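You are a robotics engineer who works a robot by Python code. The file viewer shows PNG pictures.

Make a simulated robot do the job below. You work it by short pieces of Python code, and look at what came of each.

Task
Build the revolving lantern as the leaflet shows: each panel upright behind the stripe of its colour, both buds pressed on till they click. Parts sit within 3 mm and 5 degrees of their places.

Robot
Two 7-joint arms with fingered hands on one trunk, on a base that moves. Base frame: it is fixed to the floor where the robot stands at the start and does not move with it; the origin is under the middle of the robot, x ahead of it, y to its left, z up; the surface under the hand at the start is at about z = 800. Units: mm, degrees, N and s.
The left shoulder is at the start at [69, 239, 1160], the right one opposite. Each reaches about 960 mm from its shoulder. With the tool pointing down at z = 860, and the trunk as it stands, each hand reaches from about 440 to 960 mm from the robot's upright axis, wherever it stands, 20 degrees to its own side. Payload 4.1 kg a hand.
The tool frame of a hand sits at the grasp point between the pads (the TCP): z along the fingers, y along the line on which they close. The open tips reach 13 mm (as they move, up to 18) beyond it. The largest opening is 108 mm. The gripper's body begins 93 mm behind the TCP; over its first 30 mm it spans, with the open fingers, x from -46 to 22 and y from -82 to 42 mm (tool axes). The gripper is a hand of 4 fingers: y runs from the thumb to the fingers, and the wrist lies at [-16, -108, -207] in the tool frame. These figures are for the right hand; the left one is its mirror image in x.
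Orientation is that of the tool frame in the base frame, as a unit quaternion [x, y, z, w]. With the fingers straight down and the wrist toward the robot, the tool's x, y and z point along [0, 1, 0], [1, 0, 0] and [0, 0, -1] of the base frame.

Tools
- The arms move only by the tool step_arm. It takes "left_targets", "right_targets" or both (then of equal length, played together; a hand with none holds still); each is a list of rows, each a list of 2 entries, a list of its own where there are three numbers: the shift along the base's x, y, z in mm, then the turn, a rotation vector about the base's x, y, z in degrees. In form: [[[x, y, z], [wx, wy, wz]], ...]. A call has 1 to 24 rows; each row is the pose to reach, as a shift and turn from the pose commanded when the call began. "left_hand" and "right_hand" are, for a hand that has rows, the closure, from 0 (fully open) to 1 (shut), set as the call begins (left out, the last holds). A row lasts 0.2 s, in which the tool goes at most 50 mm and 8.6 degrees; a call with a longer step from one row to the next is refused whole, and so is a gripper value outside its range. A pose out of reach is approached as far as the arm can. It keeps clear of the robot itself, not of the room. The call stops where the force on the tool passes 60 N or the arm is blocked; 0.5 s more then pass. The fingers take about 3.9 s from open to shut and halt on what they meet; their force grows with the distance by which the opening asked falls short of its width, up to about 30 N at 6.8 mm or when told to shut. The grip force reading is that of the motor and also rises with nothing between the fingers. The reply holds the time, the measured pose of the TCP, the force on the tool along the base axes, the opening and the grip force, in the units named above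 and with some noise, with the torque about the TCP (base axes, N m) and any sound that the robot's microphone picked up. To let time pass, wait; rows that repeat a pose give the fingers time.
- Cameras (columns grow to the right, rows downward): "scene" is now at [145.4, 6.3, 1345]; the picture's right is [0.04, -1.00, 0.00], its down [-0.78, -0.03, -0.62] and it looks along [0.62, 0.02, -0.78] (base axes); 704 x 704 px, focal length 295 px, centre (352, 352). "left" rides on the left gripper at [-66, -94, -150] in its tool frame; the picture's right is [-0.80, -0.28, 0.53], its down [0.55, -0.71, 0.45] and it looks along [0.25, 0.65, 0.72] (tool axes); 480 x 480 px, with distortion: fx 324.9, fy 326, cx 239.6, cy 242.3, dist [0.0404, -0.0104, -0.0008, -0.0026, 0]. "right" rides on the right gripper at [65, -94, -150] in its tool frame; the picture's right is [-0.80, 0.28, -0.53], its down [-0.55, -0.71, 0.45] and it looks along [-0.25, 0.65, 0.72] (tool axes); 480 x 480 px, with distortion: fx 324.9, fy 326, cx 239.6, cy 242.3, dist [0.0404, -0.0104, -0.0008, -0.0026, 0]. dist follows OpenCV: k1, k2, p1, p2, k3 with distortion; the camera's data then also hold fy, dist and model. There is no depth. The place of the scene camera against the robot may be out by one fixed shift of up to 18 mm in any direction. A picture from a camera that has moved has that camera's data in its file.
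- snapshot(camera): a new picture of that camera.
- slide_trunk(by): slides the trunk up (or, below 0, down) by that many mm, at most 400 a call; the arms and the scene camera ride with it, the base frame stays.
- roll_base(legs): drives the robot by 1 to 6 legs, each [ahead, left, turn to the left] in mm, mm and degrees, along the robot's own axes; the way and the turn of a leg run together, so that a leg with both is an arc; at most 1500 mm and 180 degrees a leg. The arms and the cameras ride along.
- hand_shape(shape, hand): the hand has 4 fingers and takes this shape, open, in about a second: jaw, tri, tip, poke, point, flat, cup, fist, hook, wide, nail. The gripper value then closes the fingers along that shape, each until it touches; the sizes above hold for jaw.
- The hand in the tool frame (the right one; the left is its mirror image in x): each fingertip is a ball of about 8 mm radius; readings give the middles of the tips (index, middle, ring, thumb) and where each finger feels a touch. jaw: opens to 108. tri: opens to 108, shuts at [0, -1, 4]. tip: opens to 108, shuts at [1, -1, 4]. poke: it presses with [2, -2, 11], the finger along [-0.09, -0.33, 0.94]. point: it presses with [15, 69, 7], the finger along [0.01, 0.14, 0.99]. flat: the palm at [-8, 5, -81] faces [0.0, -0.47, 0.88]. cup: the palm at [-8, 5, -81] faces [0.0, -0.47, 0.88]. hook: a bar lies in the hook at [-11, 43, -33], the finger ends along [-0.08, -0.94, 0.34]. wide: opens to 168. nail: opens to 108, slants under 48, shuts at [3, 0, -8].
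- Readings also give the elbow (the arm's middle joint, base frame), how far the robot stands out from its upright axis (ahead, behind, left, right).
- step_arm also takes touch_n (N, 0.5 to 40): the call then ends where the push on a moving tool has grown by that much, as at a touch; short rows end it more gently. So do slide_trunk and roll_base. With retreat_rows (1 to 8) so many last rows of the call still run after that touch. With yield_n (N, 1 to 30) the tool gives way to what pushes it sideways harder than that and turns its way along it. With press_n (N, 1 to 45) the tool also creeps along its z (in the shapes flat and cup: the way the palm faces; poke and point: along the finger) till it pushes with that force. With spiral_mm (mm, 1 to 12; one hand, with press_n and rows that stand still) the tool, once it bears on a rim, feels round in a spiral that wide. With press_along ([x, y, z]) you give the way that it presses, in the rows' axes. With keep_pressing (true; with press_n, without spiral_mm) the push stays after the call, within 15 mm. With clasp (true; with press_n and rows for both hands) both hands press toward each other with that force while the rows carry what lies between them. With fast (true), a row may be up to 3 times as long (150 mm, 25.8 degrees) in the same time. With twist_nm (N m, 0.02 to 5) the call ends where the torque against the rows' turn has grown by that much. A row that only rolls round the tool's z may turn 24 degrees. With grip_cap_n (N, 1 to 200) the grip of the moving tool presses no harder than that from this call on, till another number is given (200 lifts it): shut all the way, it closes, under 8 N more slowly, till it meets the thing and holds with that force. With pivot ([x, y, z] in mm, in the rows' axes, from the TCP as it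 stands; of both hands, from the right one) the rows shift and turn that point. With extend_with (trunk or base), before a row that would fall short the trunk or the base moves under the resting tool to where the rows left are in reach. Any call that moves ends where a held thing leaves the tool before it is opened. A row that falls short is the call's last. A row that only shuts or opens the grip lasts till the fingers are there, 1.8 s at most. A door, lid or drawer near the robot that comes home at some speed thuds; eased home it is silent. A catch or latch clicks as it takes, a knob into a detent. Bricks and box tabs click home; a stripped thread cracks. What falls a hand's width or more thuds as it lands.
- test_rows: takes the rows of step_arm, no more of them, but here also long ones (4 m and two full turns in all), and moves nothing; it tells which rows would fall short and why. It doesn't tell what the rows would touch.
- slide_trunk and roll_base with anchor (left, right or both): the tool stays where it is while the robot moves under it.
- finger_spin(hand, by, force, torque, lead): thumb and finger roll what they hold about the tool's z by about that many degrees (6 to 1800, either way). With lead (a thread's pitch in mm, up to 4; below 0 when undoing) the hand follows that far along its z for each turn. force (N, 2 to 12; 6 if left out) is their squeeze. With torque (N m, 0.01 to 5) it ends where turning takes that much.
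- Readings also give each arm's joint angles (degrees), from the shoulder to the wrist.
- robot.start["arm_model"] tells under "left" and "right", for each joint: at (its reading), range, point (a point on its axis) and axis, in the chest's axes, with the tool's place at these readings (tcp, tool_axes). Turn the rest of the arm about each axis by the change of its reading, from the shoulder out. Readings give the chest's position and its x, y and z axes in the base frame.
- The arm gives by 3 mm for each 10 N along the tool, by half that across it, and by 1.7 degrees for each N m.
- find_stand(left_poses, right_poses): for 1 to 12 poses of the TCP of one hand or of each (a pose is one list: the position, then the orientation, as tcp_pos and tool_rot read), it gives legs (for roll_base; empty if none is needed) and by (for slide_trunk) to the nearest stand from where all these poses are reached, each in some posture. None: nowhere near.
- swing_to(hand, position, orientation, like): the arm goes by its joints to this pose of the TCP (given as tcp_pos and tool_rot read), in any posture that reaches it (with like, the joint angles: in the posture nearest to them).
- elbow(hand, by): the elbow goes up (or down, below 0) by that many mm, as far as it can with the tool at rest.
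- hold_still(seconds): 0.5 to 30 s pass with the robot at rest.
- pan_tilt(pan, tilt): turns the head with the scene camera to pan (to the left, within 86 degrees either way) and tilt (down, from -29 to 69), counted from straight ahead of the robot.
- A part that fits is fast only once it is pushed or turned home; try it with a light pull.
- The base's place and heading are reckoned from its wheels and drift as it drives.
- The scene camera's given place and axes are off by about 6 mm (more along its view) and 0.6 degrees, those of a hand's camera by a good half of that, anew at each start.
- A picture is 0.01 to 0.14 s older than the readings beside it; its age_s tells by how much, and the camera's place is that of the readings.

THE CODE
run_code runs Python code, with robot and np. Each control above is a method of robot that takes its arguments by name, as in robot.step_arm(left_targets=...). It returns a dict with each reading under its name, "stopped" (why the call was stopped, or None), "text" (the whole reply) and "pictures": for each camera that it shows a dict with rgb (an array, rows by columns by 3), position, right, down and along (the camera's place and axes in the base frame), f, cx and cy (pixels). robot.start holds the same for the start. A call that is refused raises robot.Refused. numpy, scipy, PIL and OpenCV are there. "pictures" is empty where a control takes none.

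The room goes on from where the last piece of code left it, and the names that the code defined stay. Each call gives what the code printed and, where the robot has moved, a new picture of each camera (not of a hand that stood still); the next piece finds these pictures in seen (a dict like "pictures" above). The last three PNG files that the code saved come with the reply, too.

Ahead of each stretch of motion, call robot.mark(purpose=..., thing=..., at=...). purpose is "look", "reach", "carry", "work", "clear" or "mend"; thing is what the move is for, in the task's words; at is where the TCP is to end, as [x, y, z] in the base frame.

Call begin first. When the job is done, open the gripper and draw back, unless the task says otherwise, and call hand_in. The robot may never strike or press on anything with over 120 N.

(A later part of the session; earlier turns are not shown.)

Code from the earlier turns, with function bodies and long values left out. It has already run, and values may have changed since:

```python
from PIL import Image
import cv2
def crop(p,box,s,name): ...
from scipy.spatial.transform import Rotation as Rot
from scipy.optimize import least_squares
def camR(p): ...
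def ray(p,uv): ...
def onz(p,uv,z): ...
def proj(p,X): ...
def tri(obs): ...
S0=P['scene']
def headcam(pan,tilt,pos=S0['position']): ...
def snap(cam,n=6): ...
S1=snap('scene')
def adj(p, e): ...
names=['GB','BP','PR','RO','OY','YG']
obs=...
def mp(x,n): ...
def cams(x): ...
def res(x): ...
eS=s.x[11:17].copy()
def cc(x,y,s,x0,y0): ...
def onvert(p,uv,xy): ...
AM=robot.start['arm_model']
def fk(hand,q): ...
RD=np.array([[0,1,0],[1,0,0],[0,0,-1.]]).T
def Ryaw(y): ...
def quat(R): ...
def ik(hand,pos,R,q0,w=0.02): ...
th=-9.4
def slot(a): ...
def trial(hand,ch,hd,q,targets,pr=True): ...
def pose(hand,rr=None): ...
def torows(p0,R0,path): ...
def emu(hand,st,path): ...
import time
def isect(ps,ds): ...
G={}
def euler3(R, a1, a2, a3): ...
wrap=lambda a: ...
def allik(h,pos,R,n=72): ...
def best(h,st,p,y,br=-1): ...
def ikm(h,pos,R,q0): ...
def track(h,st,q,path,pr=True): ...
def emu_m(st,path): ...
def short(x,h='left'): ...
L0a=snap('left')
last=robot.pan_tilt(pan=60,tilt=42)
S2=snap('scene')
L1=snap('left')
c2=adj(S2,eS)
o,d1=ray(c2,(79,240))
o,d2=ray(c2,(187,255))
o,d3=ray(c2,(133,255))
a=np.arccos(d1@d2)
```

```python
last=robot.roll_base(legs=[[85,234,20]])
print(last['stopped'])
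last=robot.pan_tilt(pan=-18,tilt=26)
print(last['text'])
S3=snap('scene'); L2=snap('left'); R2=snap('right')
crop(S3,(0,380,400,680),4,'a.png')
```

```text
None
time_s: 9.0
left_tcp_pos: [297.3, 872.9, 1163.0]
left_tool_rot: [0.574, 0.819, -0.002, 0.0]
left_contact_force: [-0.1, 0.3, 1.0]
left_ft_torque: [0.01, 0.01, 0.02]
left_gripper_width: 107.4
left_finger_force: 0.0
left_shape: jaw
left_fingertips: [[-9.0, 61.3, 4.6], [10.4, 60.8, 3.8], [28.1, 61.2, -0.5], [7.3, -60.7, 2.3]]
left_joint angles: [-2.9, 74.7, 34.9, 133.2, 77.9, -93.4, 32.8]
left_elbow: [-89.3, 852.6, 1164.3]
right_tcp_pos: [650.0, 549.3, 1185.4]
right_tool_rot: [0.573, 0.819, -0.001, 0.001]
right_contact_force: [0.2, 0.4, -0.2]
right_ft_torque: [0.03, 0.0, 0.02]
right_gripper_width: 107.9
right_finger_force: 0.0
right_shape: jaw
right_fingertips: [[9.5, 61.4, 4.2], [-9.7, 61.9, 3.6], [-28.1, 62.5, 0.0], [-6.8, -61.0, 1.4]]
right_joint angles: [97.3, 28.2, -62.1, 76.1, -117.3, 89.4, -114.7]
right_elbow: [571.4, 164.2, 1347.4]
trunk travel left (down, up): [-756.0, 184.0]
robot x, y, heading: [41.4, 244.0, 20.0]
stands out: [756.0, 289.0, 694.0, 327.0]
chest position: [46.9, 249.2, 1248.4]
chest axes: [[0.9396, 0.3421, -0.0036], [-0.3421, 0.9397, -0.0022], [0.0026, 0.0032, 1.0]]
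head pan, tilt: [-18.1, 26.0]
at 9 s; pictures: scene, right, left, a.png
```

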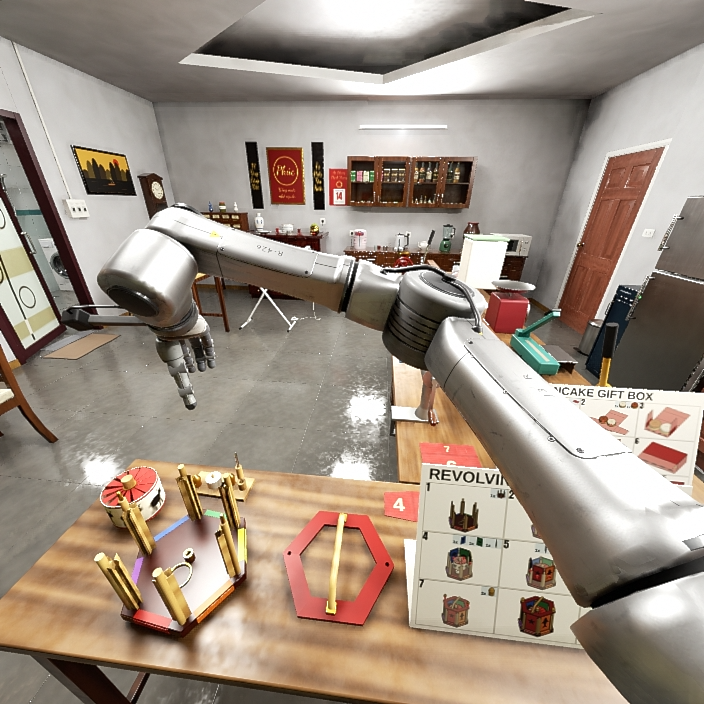

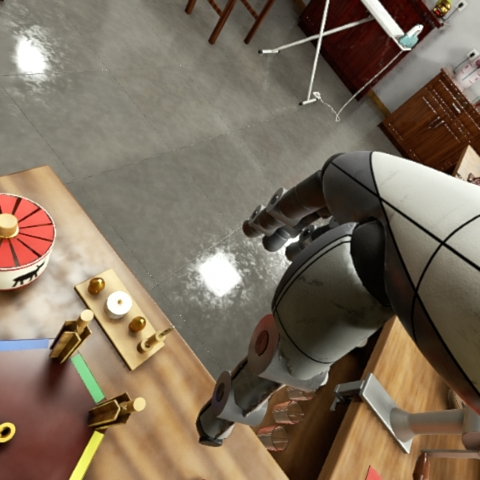

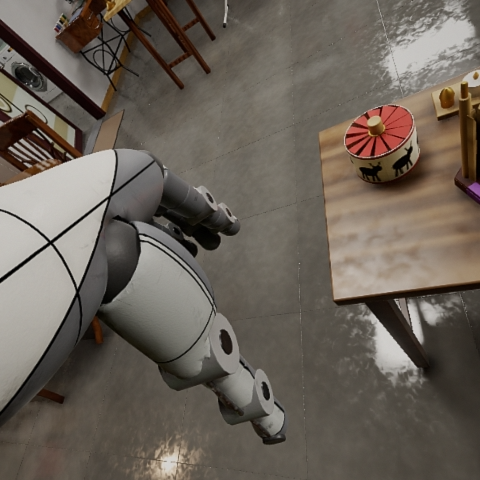

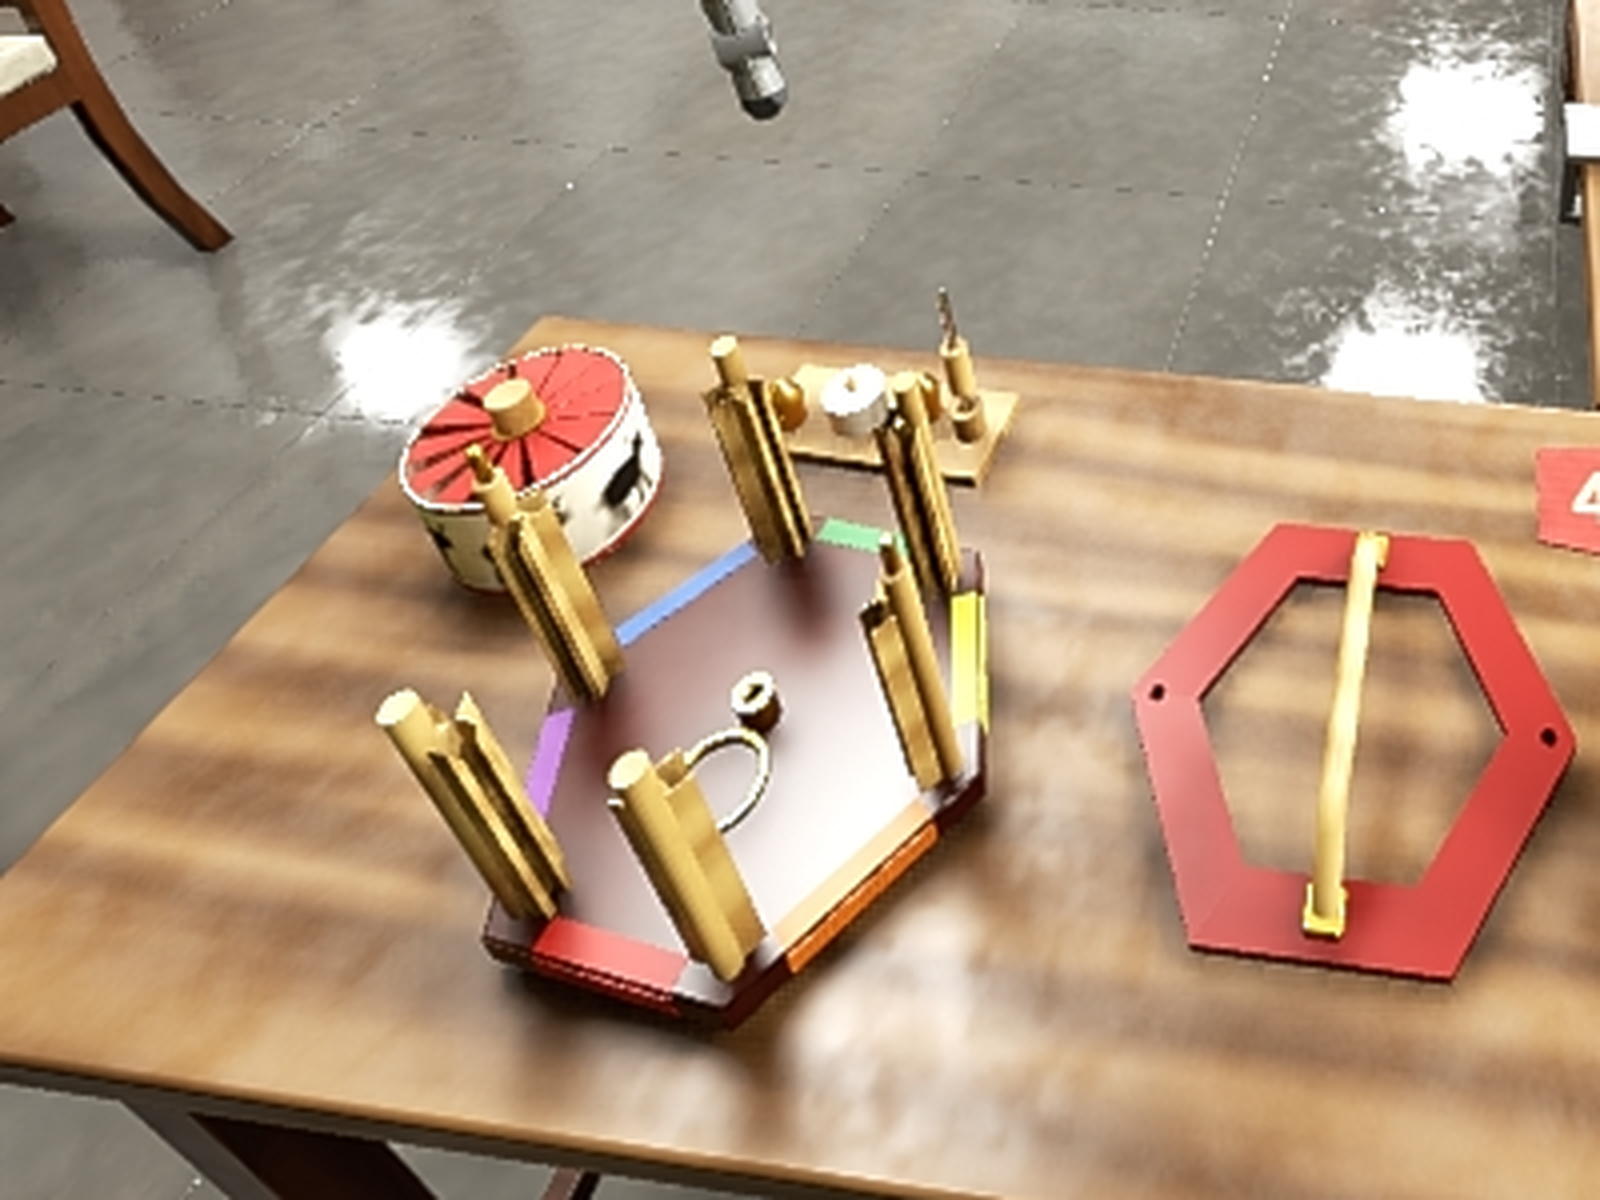

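```python
crop(R2,(0,255,190,455),7,'a.png')
crop(L2,(330,60,480,210),8,'b.png')
crop(L1,(195,205,415,435),6,'c.png')
```

```text
at 9 s; pictures: a.png, b.png, c.png
```

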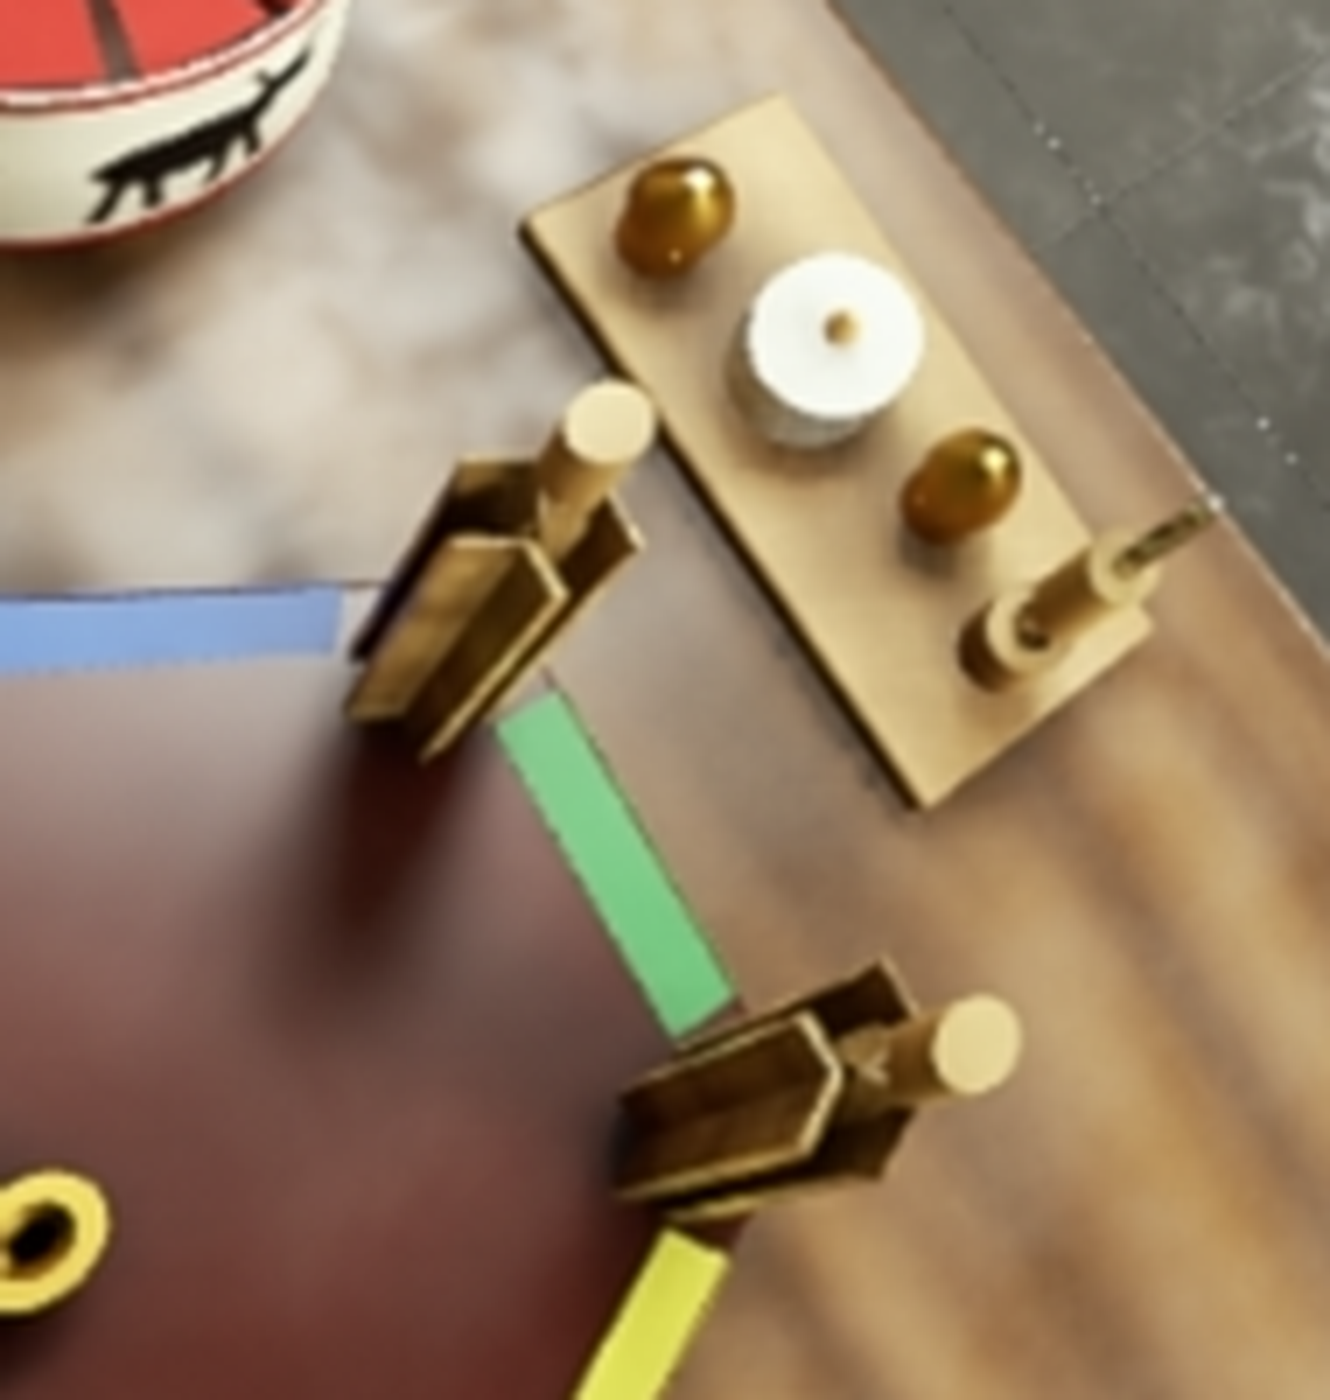

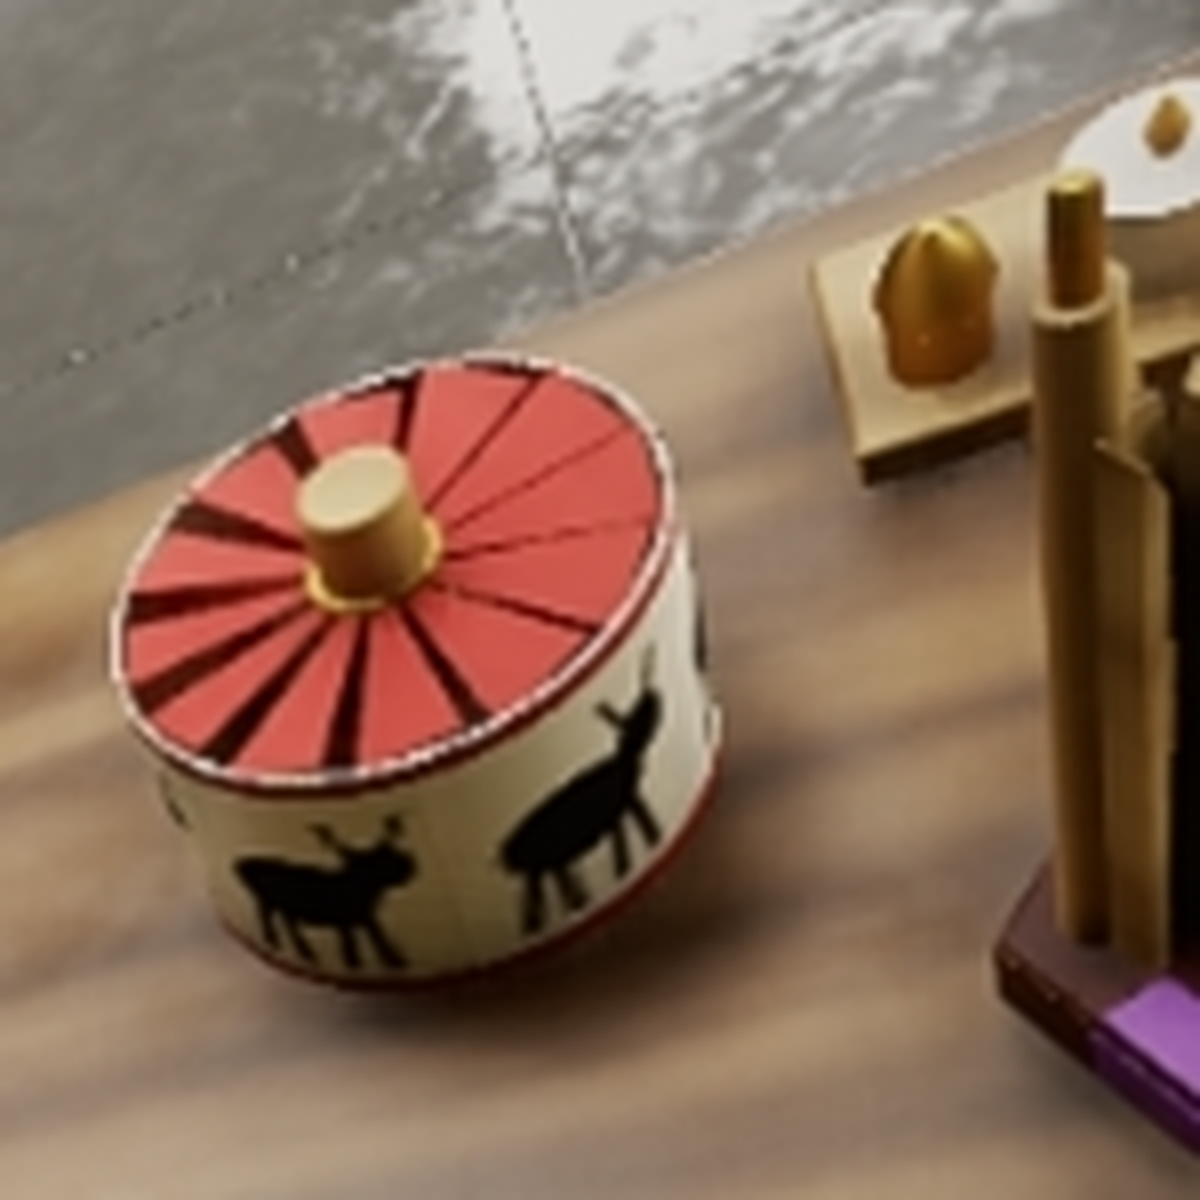

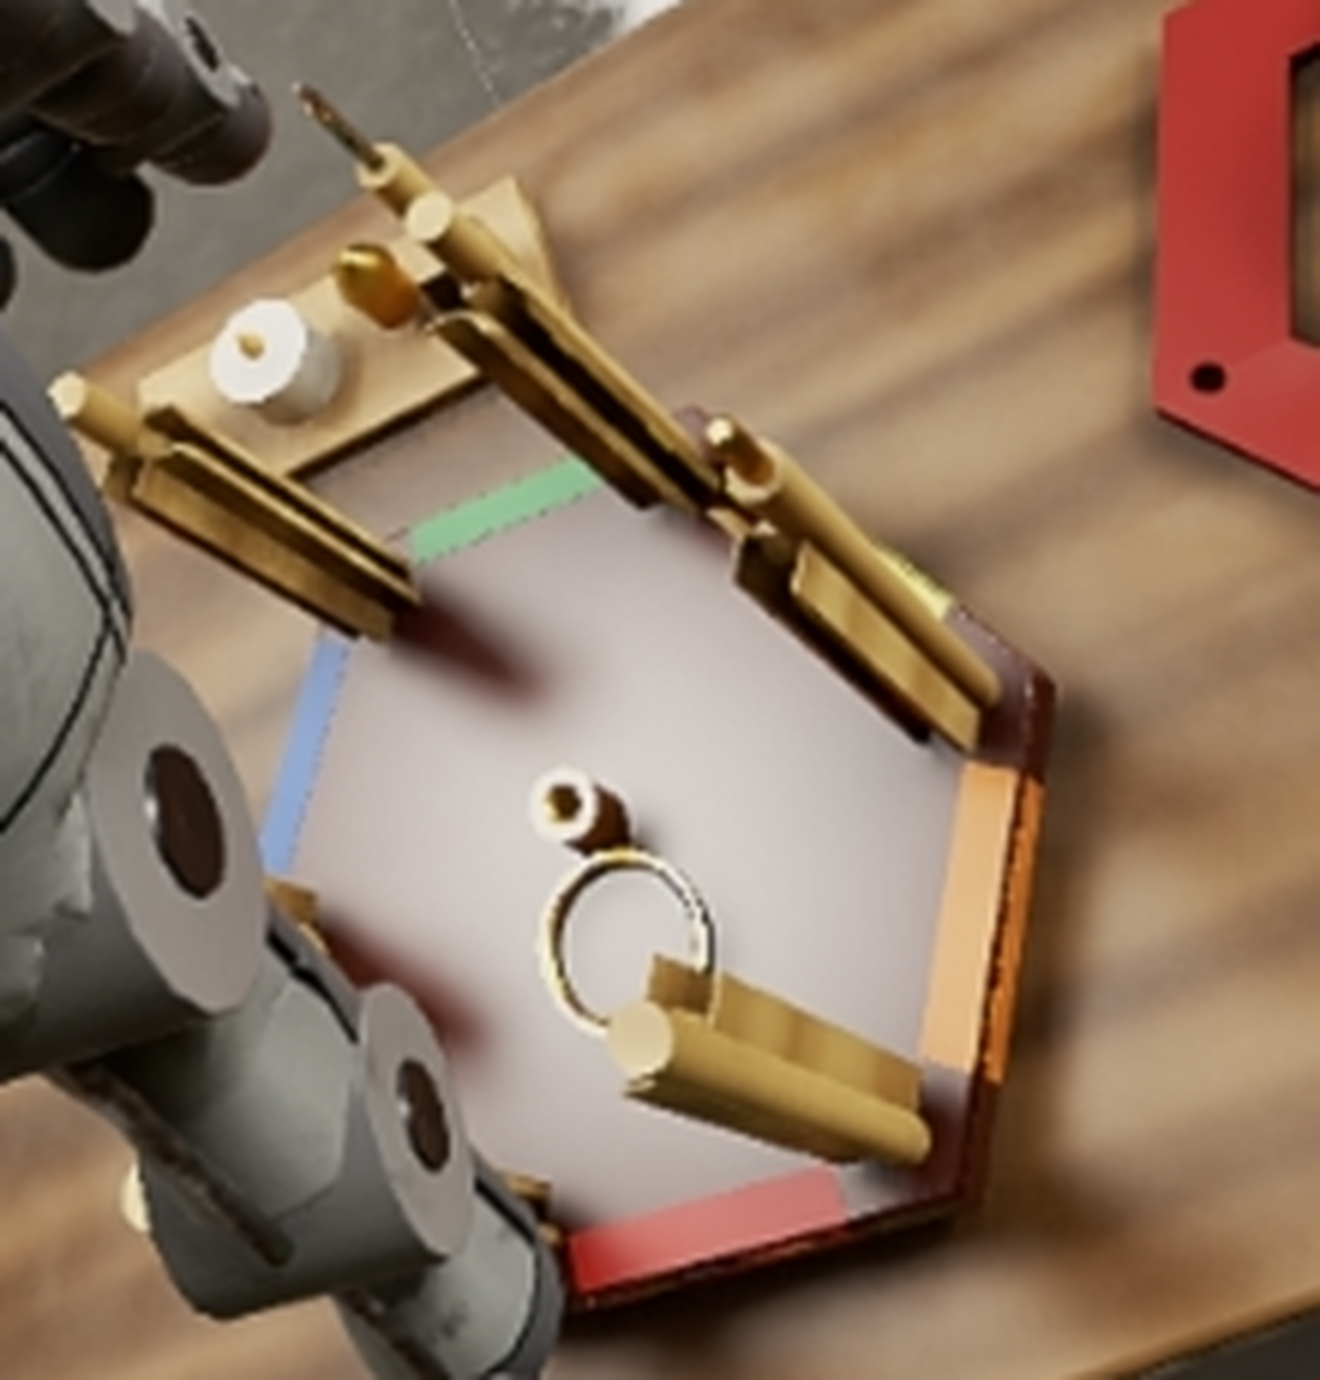

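```python
V={'S0':(S0,'S',0),'S1':(S1,'S',0),'L0':(L0a,'L',0),'L1':(L1,'L',0),'S3':(S3,'S',1),'R2':(R2,'R',1),'L2':(L2,'L',1)}
OB=[o for o in obs]
def add(v,s,x0,y0,**k):
    for n,(x,y) in k.items(): OB.append((v,n,(x/s+x0,y/s+y0)))
add('R2',7,0,255,GB=(609,421),YG=(976,1044),sock=(36,1241),sGip=(497,728),sGop=(553,689),sGim=(678,1040),sGom=(735,995),sBom=(341,589),sBim=(335,652),sYip=(668,1229),sYop=(730,1258),candle=(835,335),tFL=(524,219),tBL=(780,92),tFR=(925,808),tBR=(1152,625),sleeve=(1122,568),holder=(1027,630),needle=(1217,507),budL=(688,195),budR=(985,468))
add('L2',8,330,60,knob=(354,488),BPp=(1076,182),BP=(1080,290),budL=(937,228),tFL=(862,457),tBL=(813,266))
add('L1',6,195,205,GB=(68,396),YG=(428,217),OYp=(720,435),OY=(750,477),RO=(640,1040),sock=(564,803),candle=(259,353),needle=(298,87),sleeve=(378,165),hL=(1208,378),cring=(630,943),tBR=(514,178),tBL=(138,381),sGip=(419,565),sOip=(962,760),sOop=(1016,770),sOim=(919,1062),sOom=(974,1070),sRip=(834,1167),sRop=(848,1220),sRim=(568,1238),sRom=(580,1296),budR=(350,260))
add('S3',4,0,380,GB=(723,348),YG=(905,381),OYp=(886,541),RO=(630,770),PR=(398,708),BPp=(475,453),BP=(485,483),sock=(754,693),candle=(853,390),knob=(508,394),needle=(942,289),sleeve=(953,346),holder=(965,409),hL=(1157,692),hR=(1549,737),tFR=(976,476),tBR=(1019,393),tBL=(803,365))
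add('S0',5,0,220,cring=(383,654),knob=(66,277),sleeve=(652,240),needle=(597,152))
add('S1',5,0,380,cring=(604,816),sleeve=(1029,397),needle=(1018,320))
add('L0',4,90,170,cring=(732,715),needle=(494,78))
PAR=dict(c=np.array([560,590,-9.4]),geo=np.array([106,975,842,994.]),st=np.array([92,104,30,815.]),ring=np.array([585,289,-3.8,800]),eS=np.zeros(6),dS=np.zeros(3),eL=np.zeros(6),eR=np.zeros(6),od=np.zeros(3))
PRI=dict(eS=np.array([4,4,6,.4,.4,.4]),dS=np.full(3,9.),eL=np.array([2.5,2.5,3.5,.25,.25,.25]),eR=np.array([2.5,2.5,3.5,.25,.25,.25]),od=np.array([6,6,.6]))
SIDES='GBPROY'
def side(k,n,t,z,P=None):
    P=P or PAR; a=np.radians(P['c'][2]+60*SIDES.index(k)); c,s_=np.cos(a),np.sin(a)
    return np.array([P['c'][0]+n*c-t*s_,P['c'][1]+n*s_+t*c,z])
def mpt(P,n):
    if 'p_'+n in P: return P['p_'+n]
    cx,cy,th=P['c']; R,zt,zs,zp=P['geo']
    if n[:2] in names:
        a=np.radians(th+30+60*names.index(n[:2])); return np.array([cx+R*np.cos(a),cy+R*np.sin(a),zp if n[-1]=='p' else zt])
    if n=='sock': return np.array([cx,cy,zs])
    if n in('hL','hR'):
        rx,ry,rth,rz=P['ring']; s=1 if n=='hL' else -1; a=np.radians(rth+90); return np.array([rx+s*R*np.cos(a),ry+s*R*np.sin(a),rz])
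    if n[0]=='s' and n[1] in SIDES: return side(n[1],P['st'][0 if n[2]=='i' else 1],P['st'][2]*(1 if n[3]=='p' else -1),P['st'][3],P)
    return None
def fix(p,kind,stand=1,P=None,ev=None):
    P=P or PAR; q=adj(p,P['e'+kind]+(0 if ev is None else ev))
    if kind=='S': q['position']=q['position']+Rot.from_euler('z',20*stand,degrees=True).apply(P['dS'])
    if stand==0:
        Rz=Rot.from_euler('z',P['od'][2],degrees=True).as_matrix()
        for k in('position','right','down','along'): q[k]=Rz@q[k]
        q['position']=q['position']+[*P['od'][:2],0]
    return q
def cam(v,P=None):
    P=P or PAR; return fix(*V[v],P=P,ev=P.get('v_'+v))
def BA(show=True):
    for v in V:
        if 'v_'+v not in PAR: PAR['v_'+v]=np.zeros(6); PRI['v_'+v]=np.array([.4,.4,.4,.06,.06,.06])
    for n in {o[1] for o in OB}:
        if mpt(PAR,n) is None:
            oo=[(cam(v),uv) for v,m,uv in OB if m==n]
            if len(oo)>1: PAR['p_'+n]=tri(oo)[0]
    use=[o for o in OB if mpt(PAR,o[1]) is not None]
    keys=list(PAR); sz=np.cumsum([0]+[len(PAR[k]) for k in keys])
    un=lambda x:{k:x[sz[i]:sz[i+1]] for i,k in enumerate(keys)}
    byv={v:[o for o in use if o[0]==v] for v in V}; byv={v:o for v,o in byv.items() if o}; ns={o[1] for o in use}
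    def f(x):
        P=un(x); M={n:mpt(P,n) for n in ns}
        return np.concatenate([((proj(cam(v,P),[M[o[1]] for o in oo])-[o[2] for o in oo])/.35).ravel() for v,oo in byv.items()]+[P[k]/PRI[k] for k in PRI])
    s=least_squares(f,np.concatenate([PAR[k] for k in keys]),loss='soft_l1',f_scale=2,x_scale='jac',max_nfev=25)
    PAR.update(un(s.x)); sd=un(np.sqrt(np.diag(np.linalg.pinv(s.jac.T@s.jac))))
    i=0
    for v,oo in byv.items():
        e=s.fun[i:i+2*len(oo)].reshape(-1,2)*.35; i+=2*len(oo)
        print(v,'rms %.2f'%np.sqrt((e**2).mean()),PAR['v_'+v],[(o[1],x.round(1).tolist()) for o,x in zip(oo,e) if abs(x).max()>.9])
    if show:
        for k in keys:
            if k[:2]!='v_' and (show is True or k in show): print(k,PAR[k],'+-',sd[k])
BA()
```

```text
S0 rms 0.27 [-0.22 -0.11 -0.01  0.02 -0.02  0.02] []
S1 rms 0.25 [0.02 0.04 0.07 0.02 0.   0.  ] []
L0 rms 0.46 [ 0.04  0.35  0.01 -0.02 -0.01  0.01] [('YG', [-1.1, -0.0])]
L1 rms 0.36 [ 0.12 -0.4  -0.17  0.01  0.02 -0.  ] [('OY', [1.1, -1.2])]
S3 rms 0.26 [ 0.25  0.04 -0.03 -0.05  0.02 -0.03] []
R2 rms 0.21 [-0.03 -0.01 -0.03  0.01  0.01 -0.01] []
L2 rms 0.21 [-0.15  0.02  0.14  0.01 -0.01 -0.  ] []
c [558.9  585.45  -9.27] +- [2.51 2.05 0.16]
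geo [103.15 977.41 847.61 995.99] +- [0.66 3.12 3.81 3.05]
st [ 90.45 102.26  34.04 827.15] +- [0.58 0.65 0.25 3.9 ]
ring [583.23 291.45  -3.56 807.44] +- [2.81 3.11 0.23 4.16]
eS [ 7.36 -2.84 10.84 -0.76  0.31 -0.67] +- [3.04 2.21 2.01 0.1  0.14 0.1 ]
dS [ 9.72 -7.29 -5.78] +- [3.32 3.56 3.15]
eL [ 0.69 -0.47 -0.73 -0.12 -0.03  0.11] +- [1.95 2.03 2.49 0.11 0.11 0.12]
eR [-1.33 -0.53 -2.13  0.24  0.12 -0.11] +- [2.11 1.92 2.62 0.14 0.13 0.14]
od [ 2.17  3.13 -0.03] +- [1.81 2.56 0.11]
p_cring [526.63 588.22 832.34] +- [2.52 2.17 4.06]
p_tBL [786.68 681.59 809.88] +- [3.59 2.26 4.22]
p_sleeve [739.14 548.11 887.4 ] +- [3.27 2.29 3.72]
p_candle [748.21 625.03 834.38] +- [3.45 2.25 4.33]
p_tFR [706.65 534.12 811.92] +- [3.21 2.33 4.5 ]
p_knob [683.21 782.95 898.67] +- [3.12 2.26 3.65]
p_tFL [724.23 688.22 809.69] +- [3.27 2.2  4.21]
p_budR [749.57 581.   845.34] +- [3.51 2.27 4.46]
p_holder [738.27 548.63 833.39] +- [3.38 2.32 4.39]
p_budL [739.34 666.92 847.44] +- [3.34 2.21 4.05]
p_needle [739.91 547.75 933.45] +- [3.26 2.27 3.46]
p_tBR [770.25 527.79 809.42] +- [3.56 2.4  4.45]
at 9 s; pictures: none, as the robot has not moved
```

```python
def over(p,c,box,s,name,pts=(),lines=(),col=(0,255,0),labels=None,gamma=1):
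    a=(255*(p['rgb']/255.)**gamma).astype(np.uint8)
    im=Image.fromarray(a).crop(box); im=np.array(im.resize((int(im.width*s),int(im.height*s)),Image.LANCZOS))
    f=lambda X:((proj(c,X)-box[:2])*s-.5)
    for L in lines: cv2.polylines(im,[np.round(f(L)*16).astype(np.int32)],False,col,1,cv2.LINE_AA,4)
    for i,X in enumerate(pts):
        u=f(X); cv2.drawMarker(im,(int(round(u[0])),int(round(u[1]))),(255,0,255),cv2.MARKER_CROSS,10,1)
        if labels: cv2.putText(im,labels[i],(int(u[0])+5,int(u[1])-5),0,.45,(255,0,255),1)
    if name: Image.fromarray(im).save(name)
    return im
def toolcam(c,p,R):
    q=dict(c); q['position']=R.T@(c['position']-p)
    for k in('right','down','along'): q[k]=R.T@c[k]
    return q
def circ(c,r,ax=(0,0,1),n=48):
    ax=np.array(ax,float);ax/=np.linalg.norm(ax);u=np.cross(ax,[1,0,0] if abs(ax[0])<.9 else [0,1,0]);u/=np.linalg.norm(u);v=np.cross(ax,u)
    a=np.linspace(0,2*np.pi,n+1)[:,None]; return np.array(c)+r*(np.cos(a)*u+np.sin(a)*v)
t1=toolcam(fix(S1,'S',1),np.array([452.7,502.7,1073.2]),RD); t2=toolcam(fix(S2,'S',1),np.array([452,500.9,1163.4]),RD); t3=toolcam(cam('S3'),*pose('right'))
for h in('left','right'): print([(G[h]['T'].T@(G[h]['ps'][i]-AM[h]['tcp'])).round(1) for i in(5,6)],G[h]['T'].T@G[h]['ds'][6])
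def marks(m):
    pts=[[0,0,0],[-66*m,-94,-150],[16*m,-108,-207],[16*m,-75,-163],[8*m,5,-81]]+[np.array(t)*[m,1,1] for t in last['left_fingertips']]
    L=[np.array([[-22*m,-82,z],[46*m,-82,z],[46*m,42,z],[-22*m,42,z],[-22*m,-82,z]]) for z in(-93,-123)]+[circ([16*m,-75,-163],30,[0,.607,.795])]
    return dict(pts=pts,lines=L)
over(S1,t1,(0,370,160,530),6,'a.png',**marks(1))
over(S2,t2,(280,95,440,295),6,'b.png',**marks(1))
over(S3,t3,(50,200,250,420),5,'c.png',**marks(-1))
```

```text
[array([  16.2, -108.2, -207. ]), array([  16.2,  -75.2, -163.1])] [ 0.  -0.6 -0.8]
[array([ -16.1, -108.2, -206.9]), array([ -16.2,  -75.1, -163. ])] [-0.   0.6  0.8]
at 9 s; pictures: a.png, b.png, c.png
```

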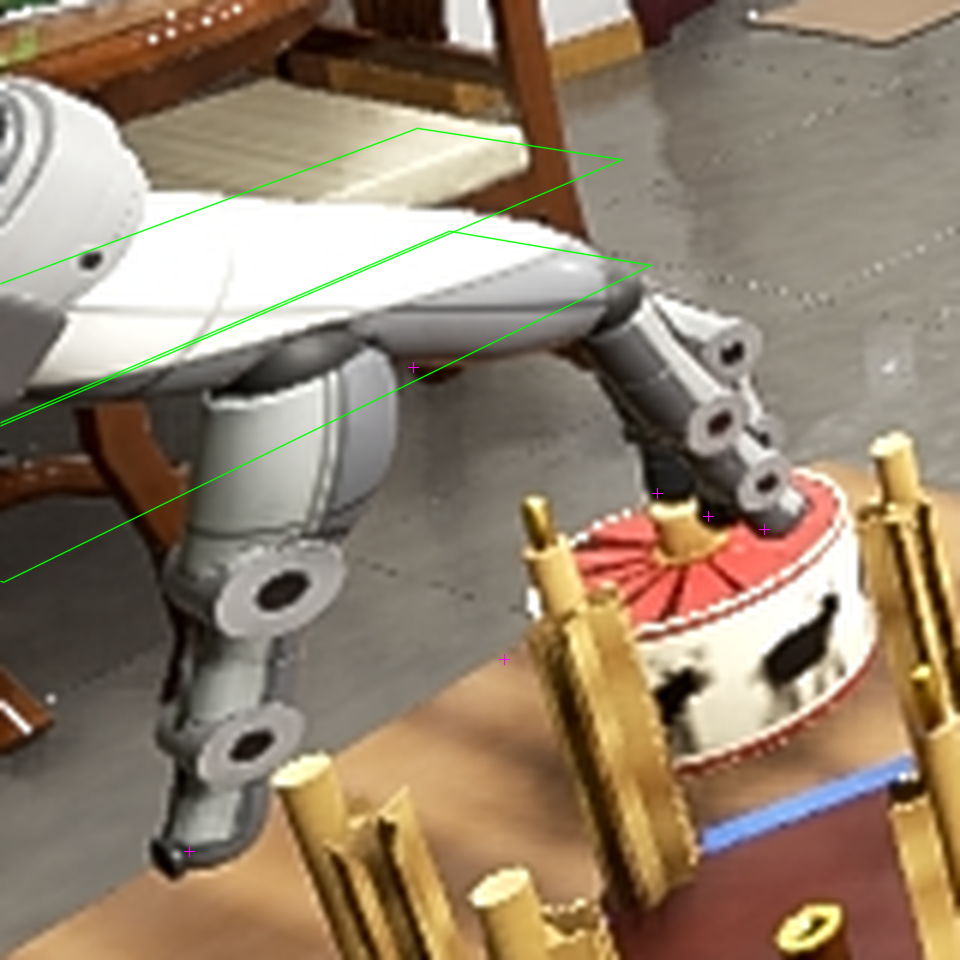

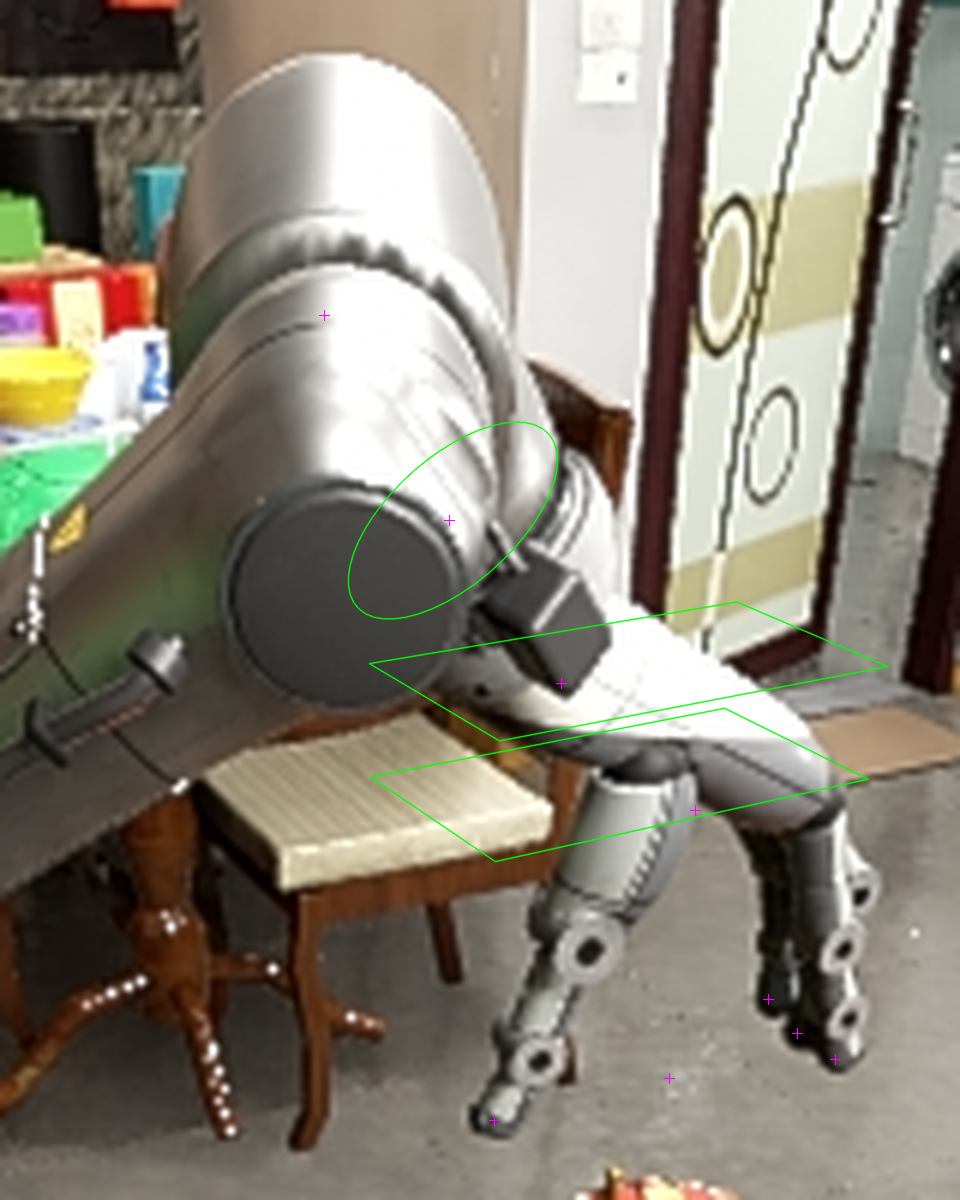

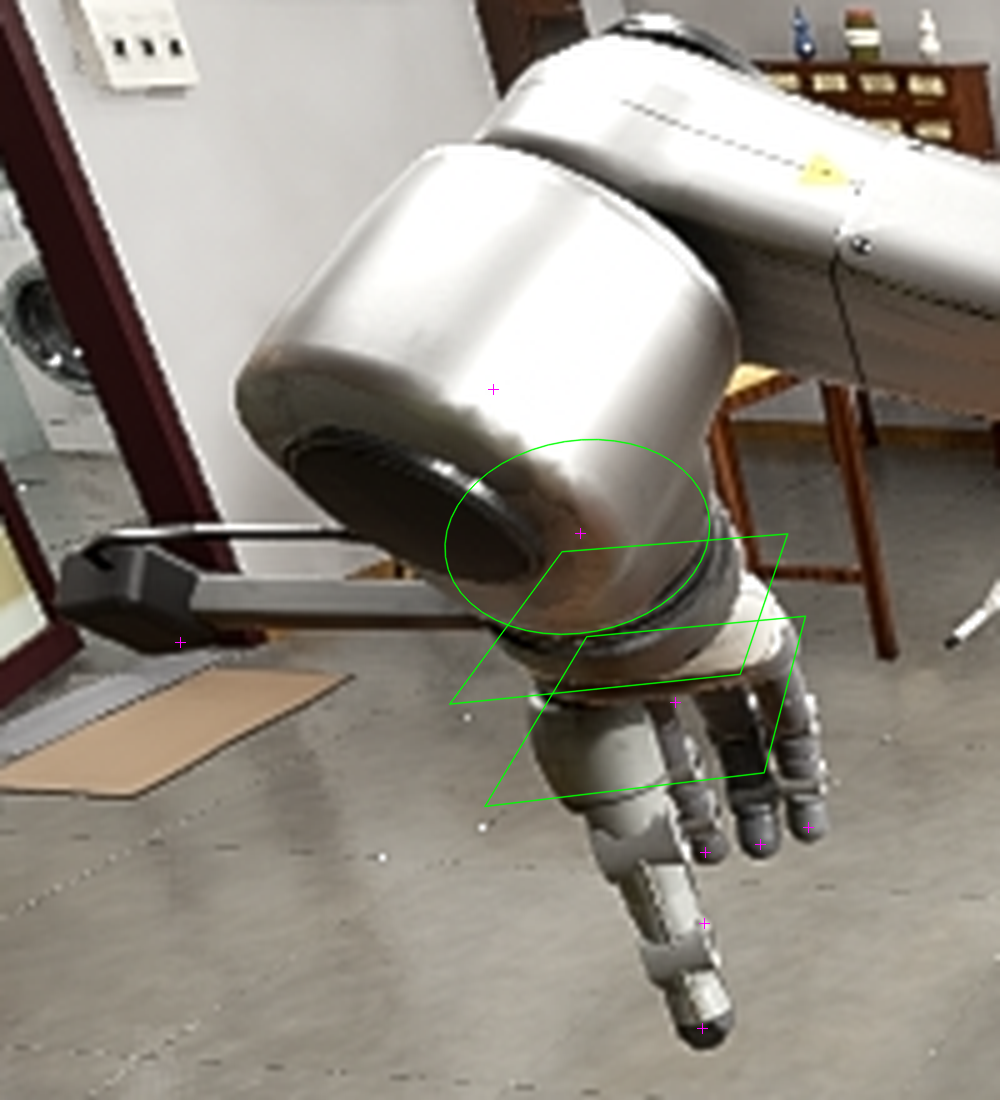

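```python
cR=cam('R2'); zp=PAR['st'][3]
def loc(k,X):
    a=np.radians(PAR['c'][2]+60*SIDES.index(k)); d=np.array(X)[:2]-PAR['c'][:2]
    return np.array([d@[np.cos(a),np.sin(a)],d@[-np.sin(a),np.cos(a)],X[2]])
f=lambda x,y:cc(x,y,7,0,255)
for n,k,b,t in [('B inner','B',(345,714),(452,540)),('G inner','G',(425,762),(563,595)),('B outer','B',(352,657),(460,463)),('G inner-','G',(620,1098),(803,1015)),('Y inner','Y',(615,1198),(808,1150)),('Y outer','Y',(662,1213),(880,1177))]:
    B=onz(cR,f(*b),zp); print(n,loc(k,B),loc(k,onvert(cR,f(*t),B)),loc(k,onz(cR,f(*t),950)))
for n,a,b,z in [('candle',(747,335),(924,335),834),('candle',(835,253),(835,417),834),('post',(566,421),(653,421),977),('sleeve',(1092,568),(1153,568),887),('sock',(36,1170),(36,1313),847),('sock hole',(42,1205),(42,1268),847),('bud',(630,180),(722,245),830)]:
    print(n,np.linalg.norm(onz(cR,f(*a),z)-onz(cR,f(*b),z)))
def caps(a,b,r,n=8): return [(np.array(a)+(np.array(b)-a)*t,r) for t in np.linspace(0,1,n)]
def handmodel(h,w=30):
    M=[(p,4) for t in np.linspace(0,1,8) for p in circ(np.array([16,-53,-134])*(1-t)+np.array([16,-108,-207])*t,33,[0,.607,.795],16)]+[(np.array([16,-108,-207]),56)]
    for x,xk in((-4,-10),(14,13),(32,36)):
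        M+=caps([x,-45,-125],[xk,35,-83],17)+caps([xk,42,-78],[xk*.9,35+w/4,-35],12)+caps([xk*.9,35+w/4,-35],[xk*.8,w/2+8,4],9)
    M+=caps([-5,-25,-95],[0,-35-w/8,-55],18)+caps([0,-35-w/8,-55],[0,-w/2-8,3],11)+[(np.array([-69,-102,-160]),19)]+caps([0,-70,-146],[-66,-100,-157],8)
    return np.array([m[0] for m in M])*([1,1,1] if h=='left' else [-1,1,1]),np.array([m[1] for m in M])
def lantern_cols():
    c=[(*mpt(PAR,n),6) for n in names]+[(*mpt(PAR,n),3.5) for n in('OYp','BPp')]
    for k in SIDES:
        for n_ in(78,88):
            for t in(-45,-39,-33,33,39,45): c.append((*side(k,n_,t,955),1.5))
    return np.array(c)
def clear(h,p,R,w=30):
    X,r=handmodel(h,w); X=X@R.T+p; c=lantern_cols()
    dh=np.maximum(np.linalg.norm(X[:,None,:2]-c[None,:,:2],axis=2)-c[:,3],0); dz=np.maximum(X[:,None,2]-c[:,2],0)
    return (np.hypot(dh,dz)-r[:,None]).min()
def Ryt(y,t=0): return Ryaw(y)@Rot.from_euler('x',t,degrees=True).as_matrix()
print((Ryt(0,15)@[16,-108,-207]))
ys=list(range(-130,101,15)); print('     ',ys)
for n,p,w in [('c pick',[748,625,830],50),('c put',[526.6,588.2,846],45),('s pick',[739,548,875],30),('s put',[559,585.5,890],25)]:
    for t in(0,10,15): print(n,t,[int(clear('left',np.array(p),Ryt(y,t),w)) for y in ys])
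```

```text
B inner [ 79.24 -36.22 827.15] [ 79.48 -35.75 952.5 ] [ 80.1  -36.06 950.  ]
G inner [ 77.95  35.19 827.15] [ 78.01  35.06 958.12] [ 80.09  35.98 950.  ]
B outer [ 89.5  -36.47 827.15] [ 89.91 -35.56 956.18] [ 91.63 -36.34 950.  ]
G inner- [ 78.22 -36.74 827.15] [ 78.54 -35.66 953.25] [ 79.36 -35.89 950.  ]
Y inner [ 78.94  35.4  827.15] [ 79.17  35.07 955.97] [ 80.45  35.93 950.  ]
Y outer [ 87.81  36.07 827.15] [ 88.68  34.62 962.77] [ 91.81  36.49 950.  ]
candle 37.41037211590681
candle 37.21263247453535
post 11.59917095619529
sleeve 12.702075767238975
sock 19.977787606790866
sock hole 8.820495203219181
bud 23.68621720824886
[-50.74  16.   227.9 ]
      [-130, -115, -100, -85, -70, -55, -40, -25, -10, 5, 20, 35, 50, 65, 80, 95]
c pick 0 [41, 49, 58, 62, 49, 28, 11, -3, -1, -4, -4, -4, 10, 18, 34, 35]
c pick 10 [37, 49, 59, 52, 31, 14, 8, 16, 22, 14, 10, 11, 17, 24, 32, 35]
c pick 15 [36, 50, 60, 42, 24, 14, 15, 26, 33, 28, 24, 23, 24, 27, 31, 36]
c put 0 [0, 1, -1, 8, 2, -4, -4, -4, -1, -1, -4, -4, -2, -4, -8, -11]
c put 10 [-8, -5, 6, 17, 12, 8, 5, 4, 6, 8, 5, 6, 3, -5, -14, -15]
c put 15 [-13, -7, 6, 12, 10, 13, 13, 15, 14, 12, 10, 4, 4, -4, -16, -17]
s pick 0 [47, 53, 54, 40, 39, 35, 26, 23, 25, 26, 18, 16, 21, 32, 40, 36]
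s pick 10 [38, 48, 57, 54, 57, 55, 50, 47, 45, 47, 42, 40, 40, 42, 36, 28]
s pick 15 [34, 47, 61, 61, 67, 63, 60, 58, 56, 56, 54, 51, 49, 49, 36, 25]
s put 0 [16, 22, 20, 16, 16, 22, 20, 16, 16, 22, 20, 16, 16, 22, 20, 16]
s put 10 [7, 10, 15, 7, 6, 10, 15, 7, 6, 10, 15, 7, 6, 10, 15, 7]
s put 15 [2, 4, 9, 2, 2, 4, 9, 2, 2, 4, 9, 2, 2, 4, 9, 2]
at 9 s; pictures: none, as the robot has not moved
```

```python
from scipy.interpolate import PchipInterpolator
def plan(p0,R0,wps,v=42,w=7,nmin=2,n=None):
    ps=np.array([p0]+[np.array(p,float) for p,_ in wps]); rv=np.array([np.zeros(3)]+[np.degrees(Rot.from_matrix(R@R0.T).as_rotvec()) for _,R in wps])
    d=np.maximum(np.maximum(np.linalg.norm(np.diff(ps,axis=0),axis=1)/v,np.linalg.norm(np.diff(rv,axis=0),axis=1)/w),1e-3); s=np.r_[0,np.cumsum(d)]
    Y=PchipInterpolator(s,np.c_[ps-p0,rv])(np.linspace(0,s[-1],600))
    dd=np.maximum(np.linalg.norm(np.diff(Y[:,:3],axis=0),axis=1)/v,np.linalg.norm(np.diff(Y[:,3:],axis=0),axis=1)/w)+1e-9; s2=np.r_[0,np.cumsum(dd)]
    prof=lambda k:np.minimum(1,np.minimum(np.arange(k)+.8,np.arange(k)[::-1]+.6)/2.2)
    if n is None:
        n=nmin
        while prof(n).sum()<s2[-1]: n+=1
    u=np.cumsum(prof(n)); u=u/u[-1]*s2[-1]
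    Z=np.stack([np.interp(u,s2,Y[:,i]) for i in range(6)],1)
    return [[z[:3].tolist(),z[3:].tolist()] for z in Z]
def ypr(R): return Rot.from_matrix(R@RD.T).as_euler('ZYX',degrees=True)
def rep(h,r=None):
    r=r or last; p,R=pose(h,r)
    print(h,'t',r['time_s'],'stop',r['stopped'],p,'ypr',ypr(R),'F',r[h+'_contact_force'],'T',r[h+'_ft_torque'],'w',r[h+'_gripper_width'],'gf',r[h+'_finger_force'],'q',np.round(r[h+'_joint angles']),'tips',r[h+'_fingertips'])
    base=set(robot.start.keys())
    for l in r['text'].split('\n'):
        if l.split(':')[0] not in base: print('   >',l)
def move(h,wps,hand=None,v=42,w=7,nmin=2,other=None,test=True,dry=False,**kw):
    global last
    rows=plan(*pose(h),wps,v,w,nmin); a={}
    if other:
        o='left' if h=='right' else 'right'; n=max(len(rows),len(plan(*pose(o),other)))
        rows=plan(*pose(h),wps,v,w,n=n); a[o+'_targets']=plan(*pose(o),other,n=n)
    a[h+'_targets']=rows
    assert len(rows)<=24,len(rows)
    if test or dry:
        x=robot.test_rows(**a)
        if 'would fall short' in x['text']:
            print(x['text'])
            if not dry: raise RuntimeError('short')
        elif dry: print('ok',len(rows))
        if dry: return
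    if hand is not None: a[h+'_hand']=hand
    last=robot.step_arm(**a,**kw); rep(h)
    if other: rep(o)
    return last
def snap(cam_,n=6):
    rs=[robot.snapshot(camera=cam_) for i in range(n)]; ps=[r['pictures'][cam_] for r in rs]
    p=dict(ps[-1]); p['rgb']=np.clip(np.mean([q['rgb'].astype(float) for q in ps],0)+.5,0,255).astype(np.uint8)
    for k in ['position','right','down','along']: p[k]=np.mean([q[k] for q in ps],0)
    p['rd']={k:v for k,v in last.items() if k!='pictures'}
    return p
robot.mark(purpose="reach",thing="candle",at=[748,625,830])
last=robot.hand_shape(shape='tri',hand='left'); rep('left')
move('left',[([540,750,1070],Ryt(0,3))],hand=0.52,other=[([640,-20,1200],Ryaw(0))])
L3=snap('left'); S4=snap('scene')
print(robot.snapshot(camera='left')['text'])
crop(L3,(240,140,480,480),4,'a.png')
```

```text
left t 9.9 stop None [ 297.3  872.9 1163.1] ypr [20.11  0.03 -0.16] F [-0.2, -0.2, -0.5] T [-0.04, 0.0, 0.05] w 105.2 gf 0.1 q [ -3.  75.  35. 133.  78. -93.  33.] tips [[-10.4, 59.5, 4.0], [10.4, 60.8, 3.8], [26.8, -6.9, -57.5], [7.3, -60.7, 2.3]]
left t 14.3 stop None [ 537.5  748.9 1071.8] ypr [-0.25  3.24 -0.17] F [0.3, -0.3, -0.8] T [0.0, 0.01, 0.0] w 52.0 gf 0.1 q [ 42.  60. -25. 118.  62. -84.  30.] tips [[-9.2, 32.7, 3.4], [10.0, 34.4, 3.9], [27.3, -6.7, -59.4], [2.2, -33.7, 2.6]]
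   > left joints allow a turn about the tool's z of: [200.0, -140.0]
   > right joints allow a turn about the tool's z of: [320.0, -20.0]
right t 14.3 stop None [ 639.4  -20.7 1199.7] ypr [ 0.    0.   -0.16] F [-0.2, -0.1, -0.7] T [-0.02, 0.02, 0.03] w 107.9 gf 0.1 q [  66.  116.  -53.  118.  -91.   67. -132.] tips [[9.5, 61.4, 4.2], [-9.7, 61.9, 3.6], [-28.1, 62.5, 0.0], [-6.8, -61.0, 1.4]]
   > left joints allow a turn about the tool's z of: [200.0, -140.0]
   > right joints allow a turn about the tool's z of: [320.0, -20.0]
taken
at 14 s; pictures: scene, right, left, a.png
```

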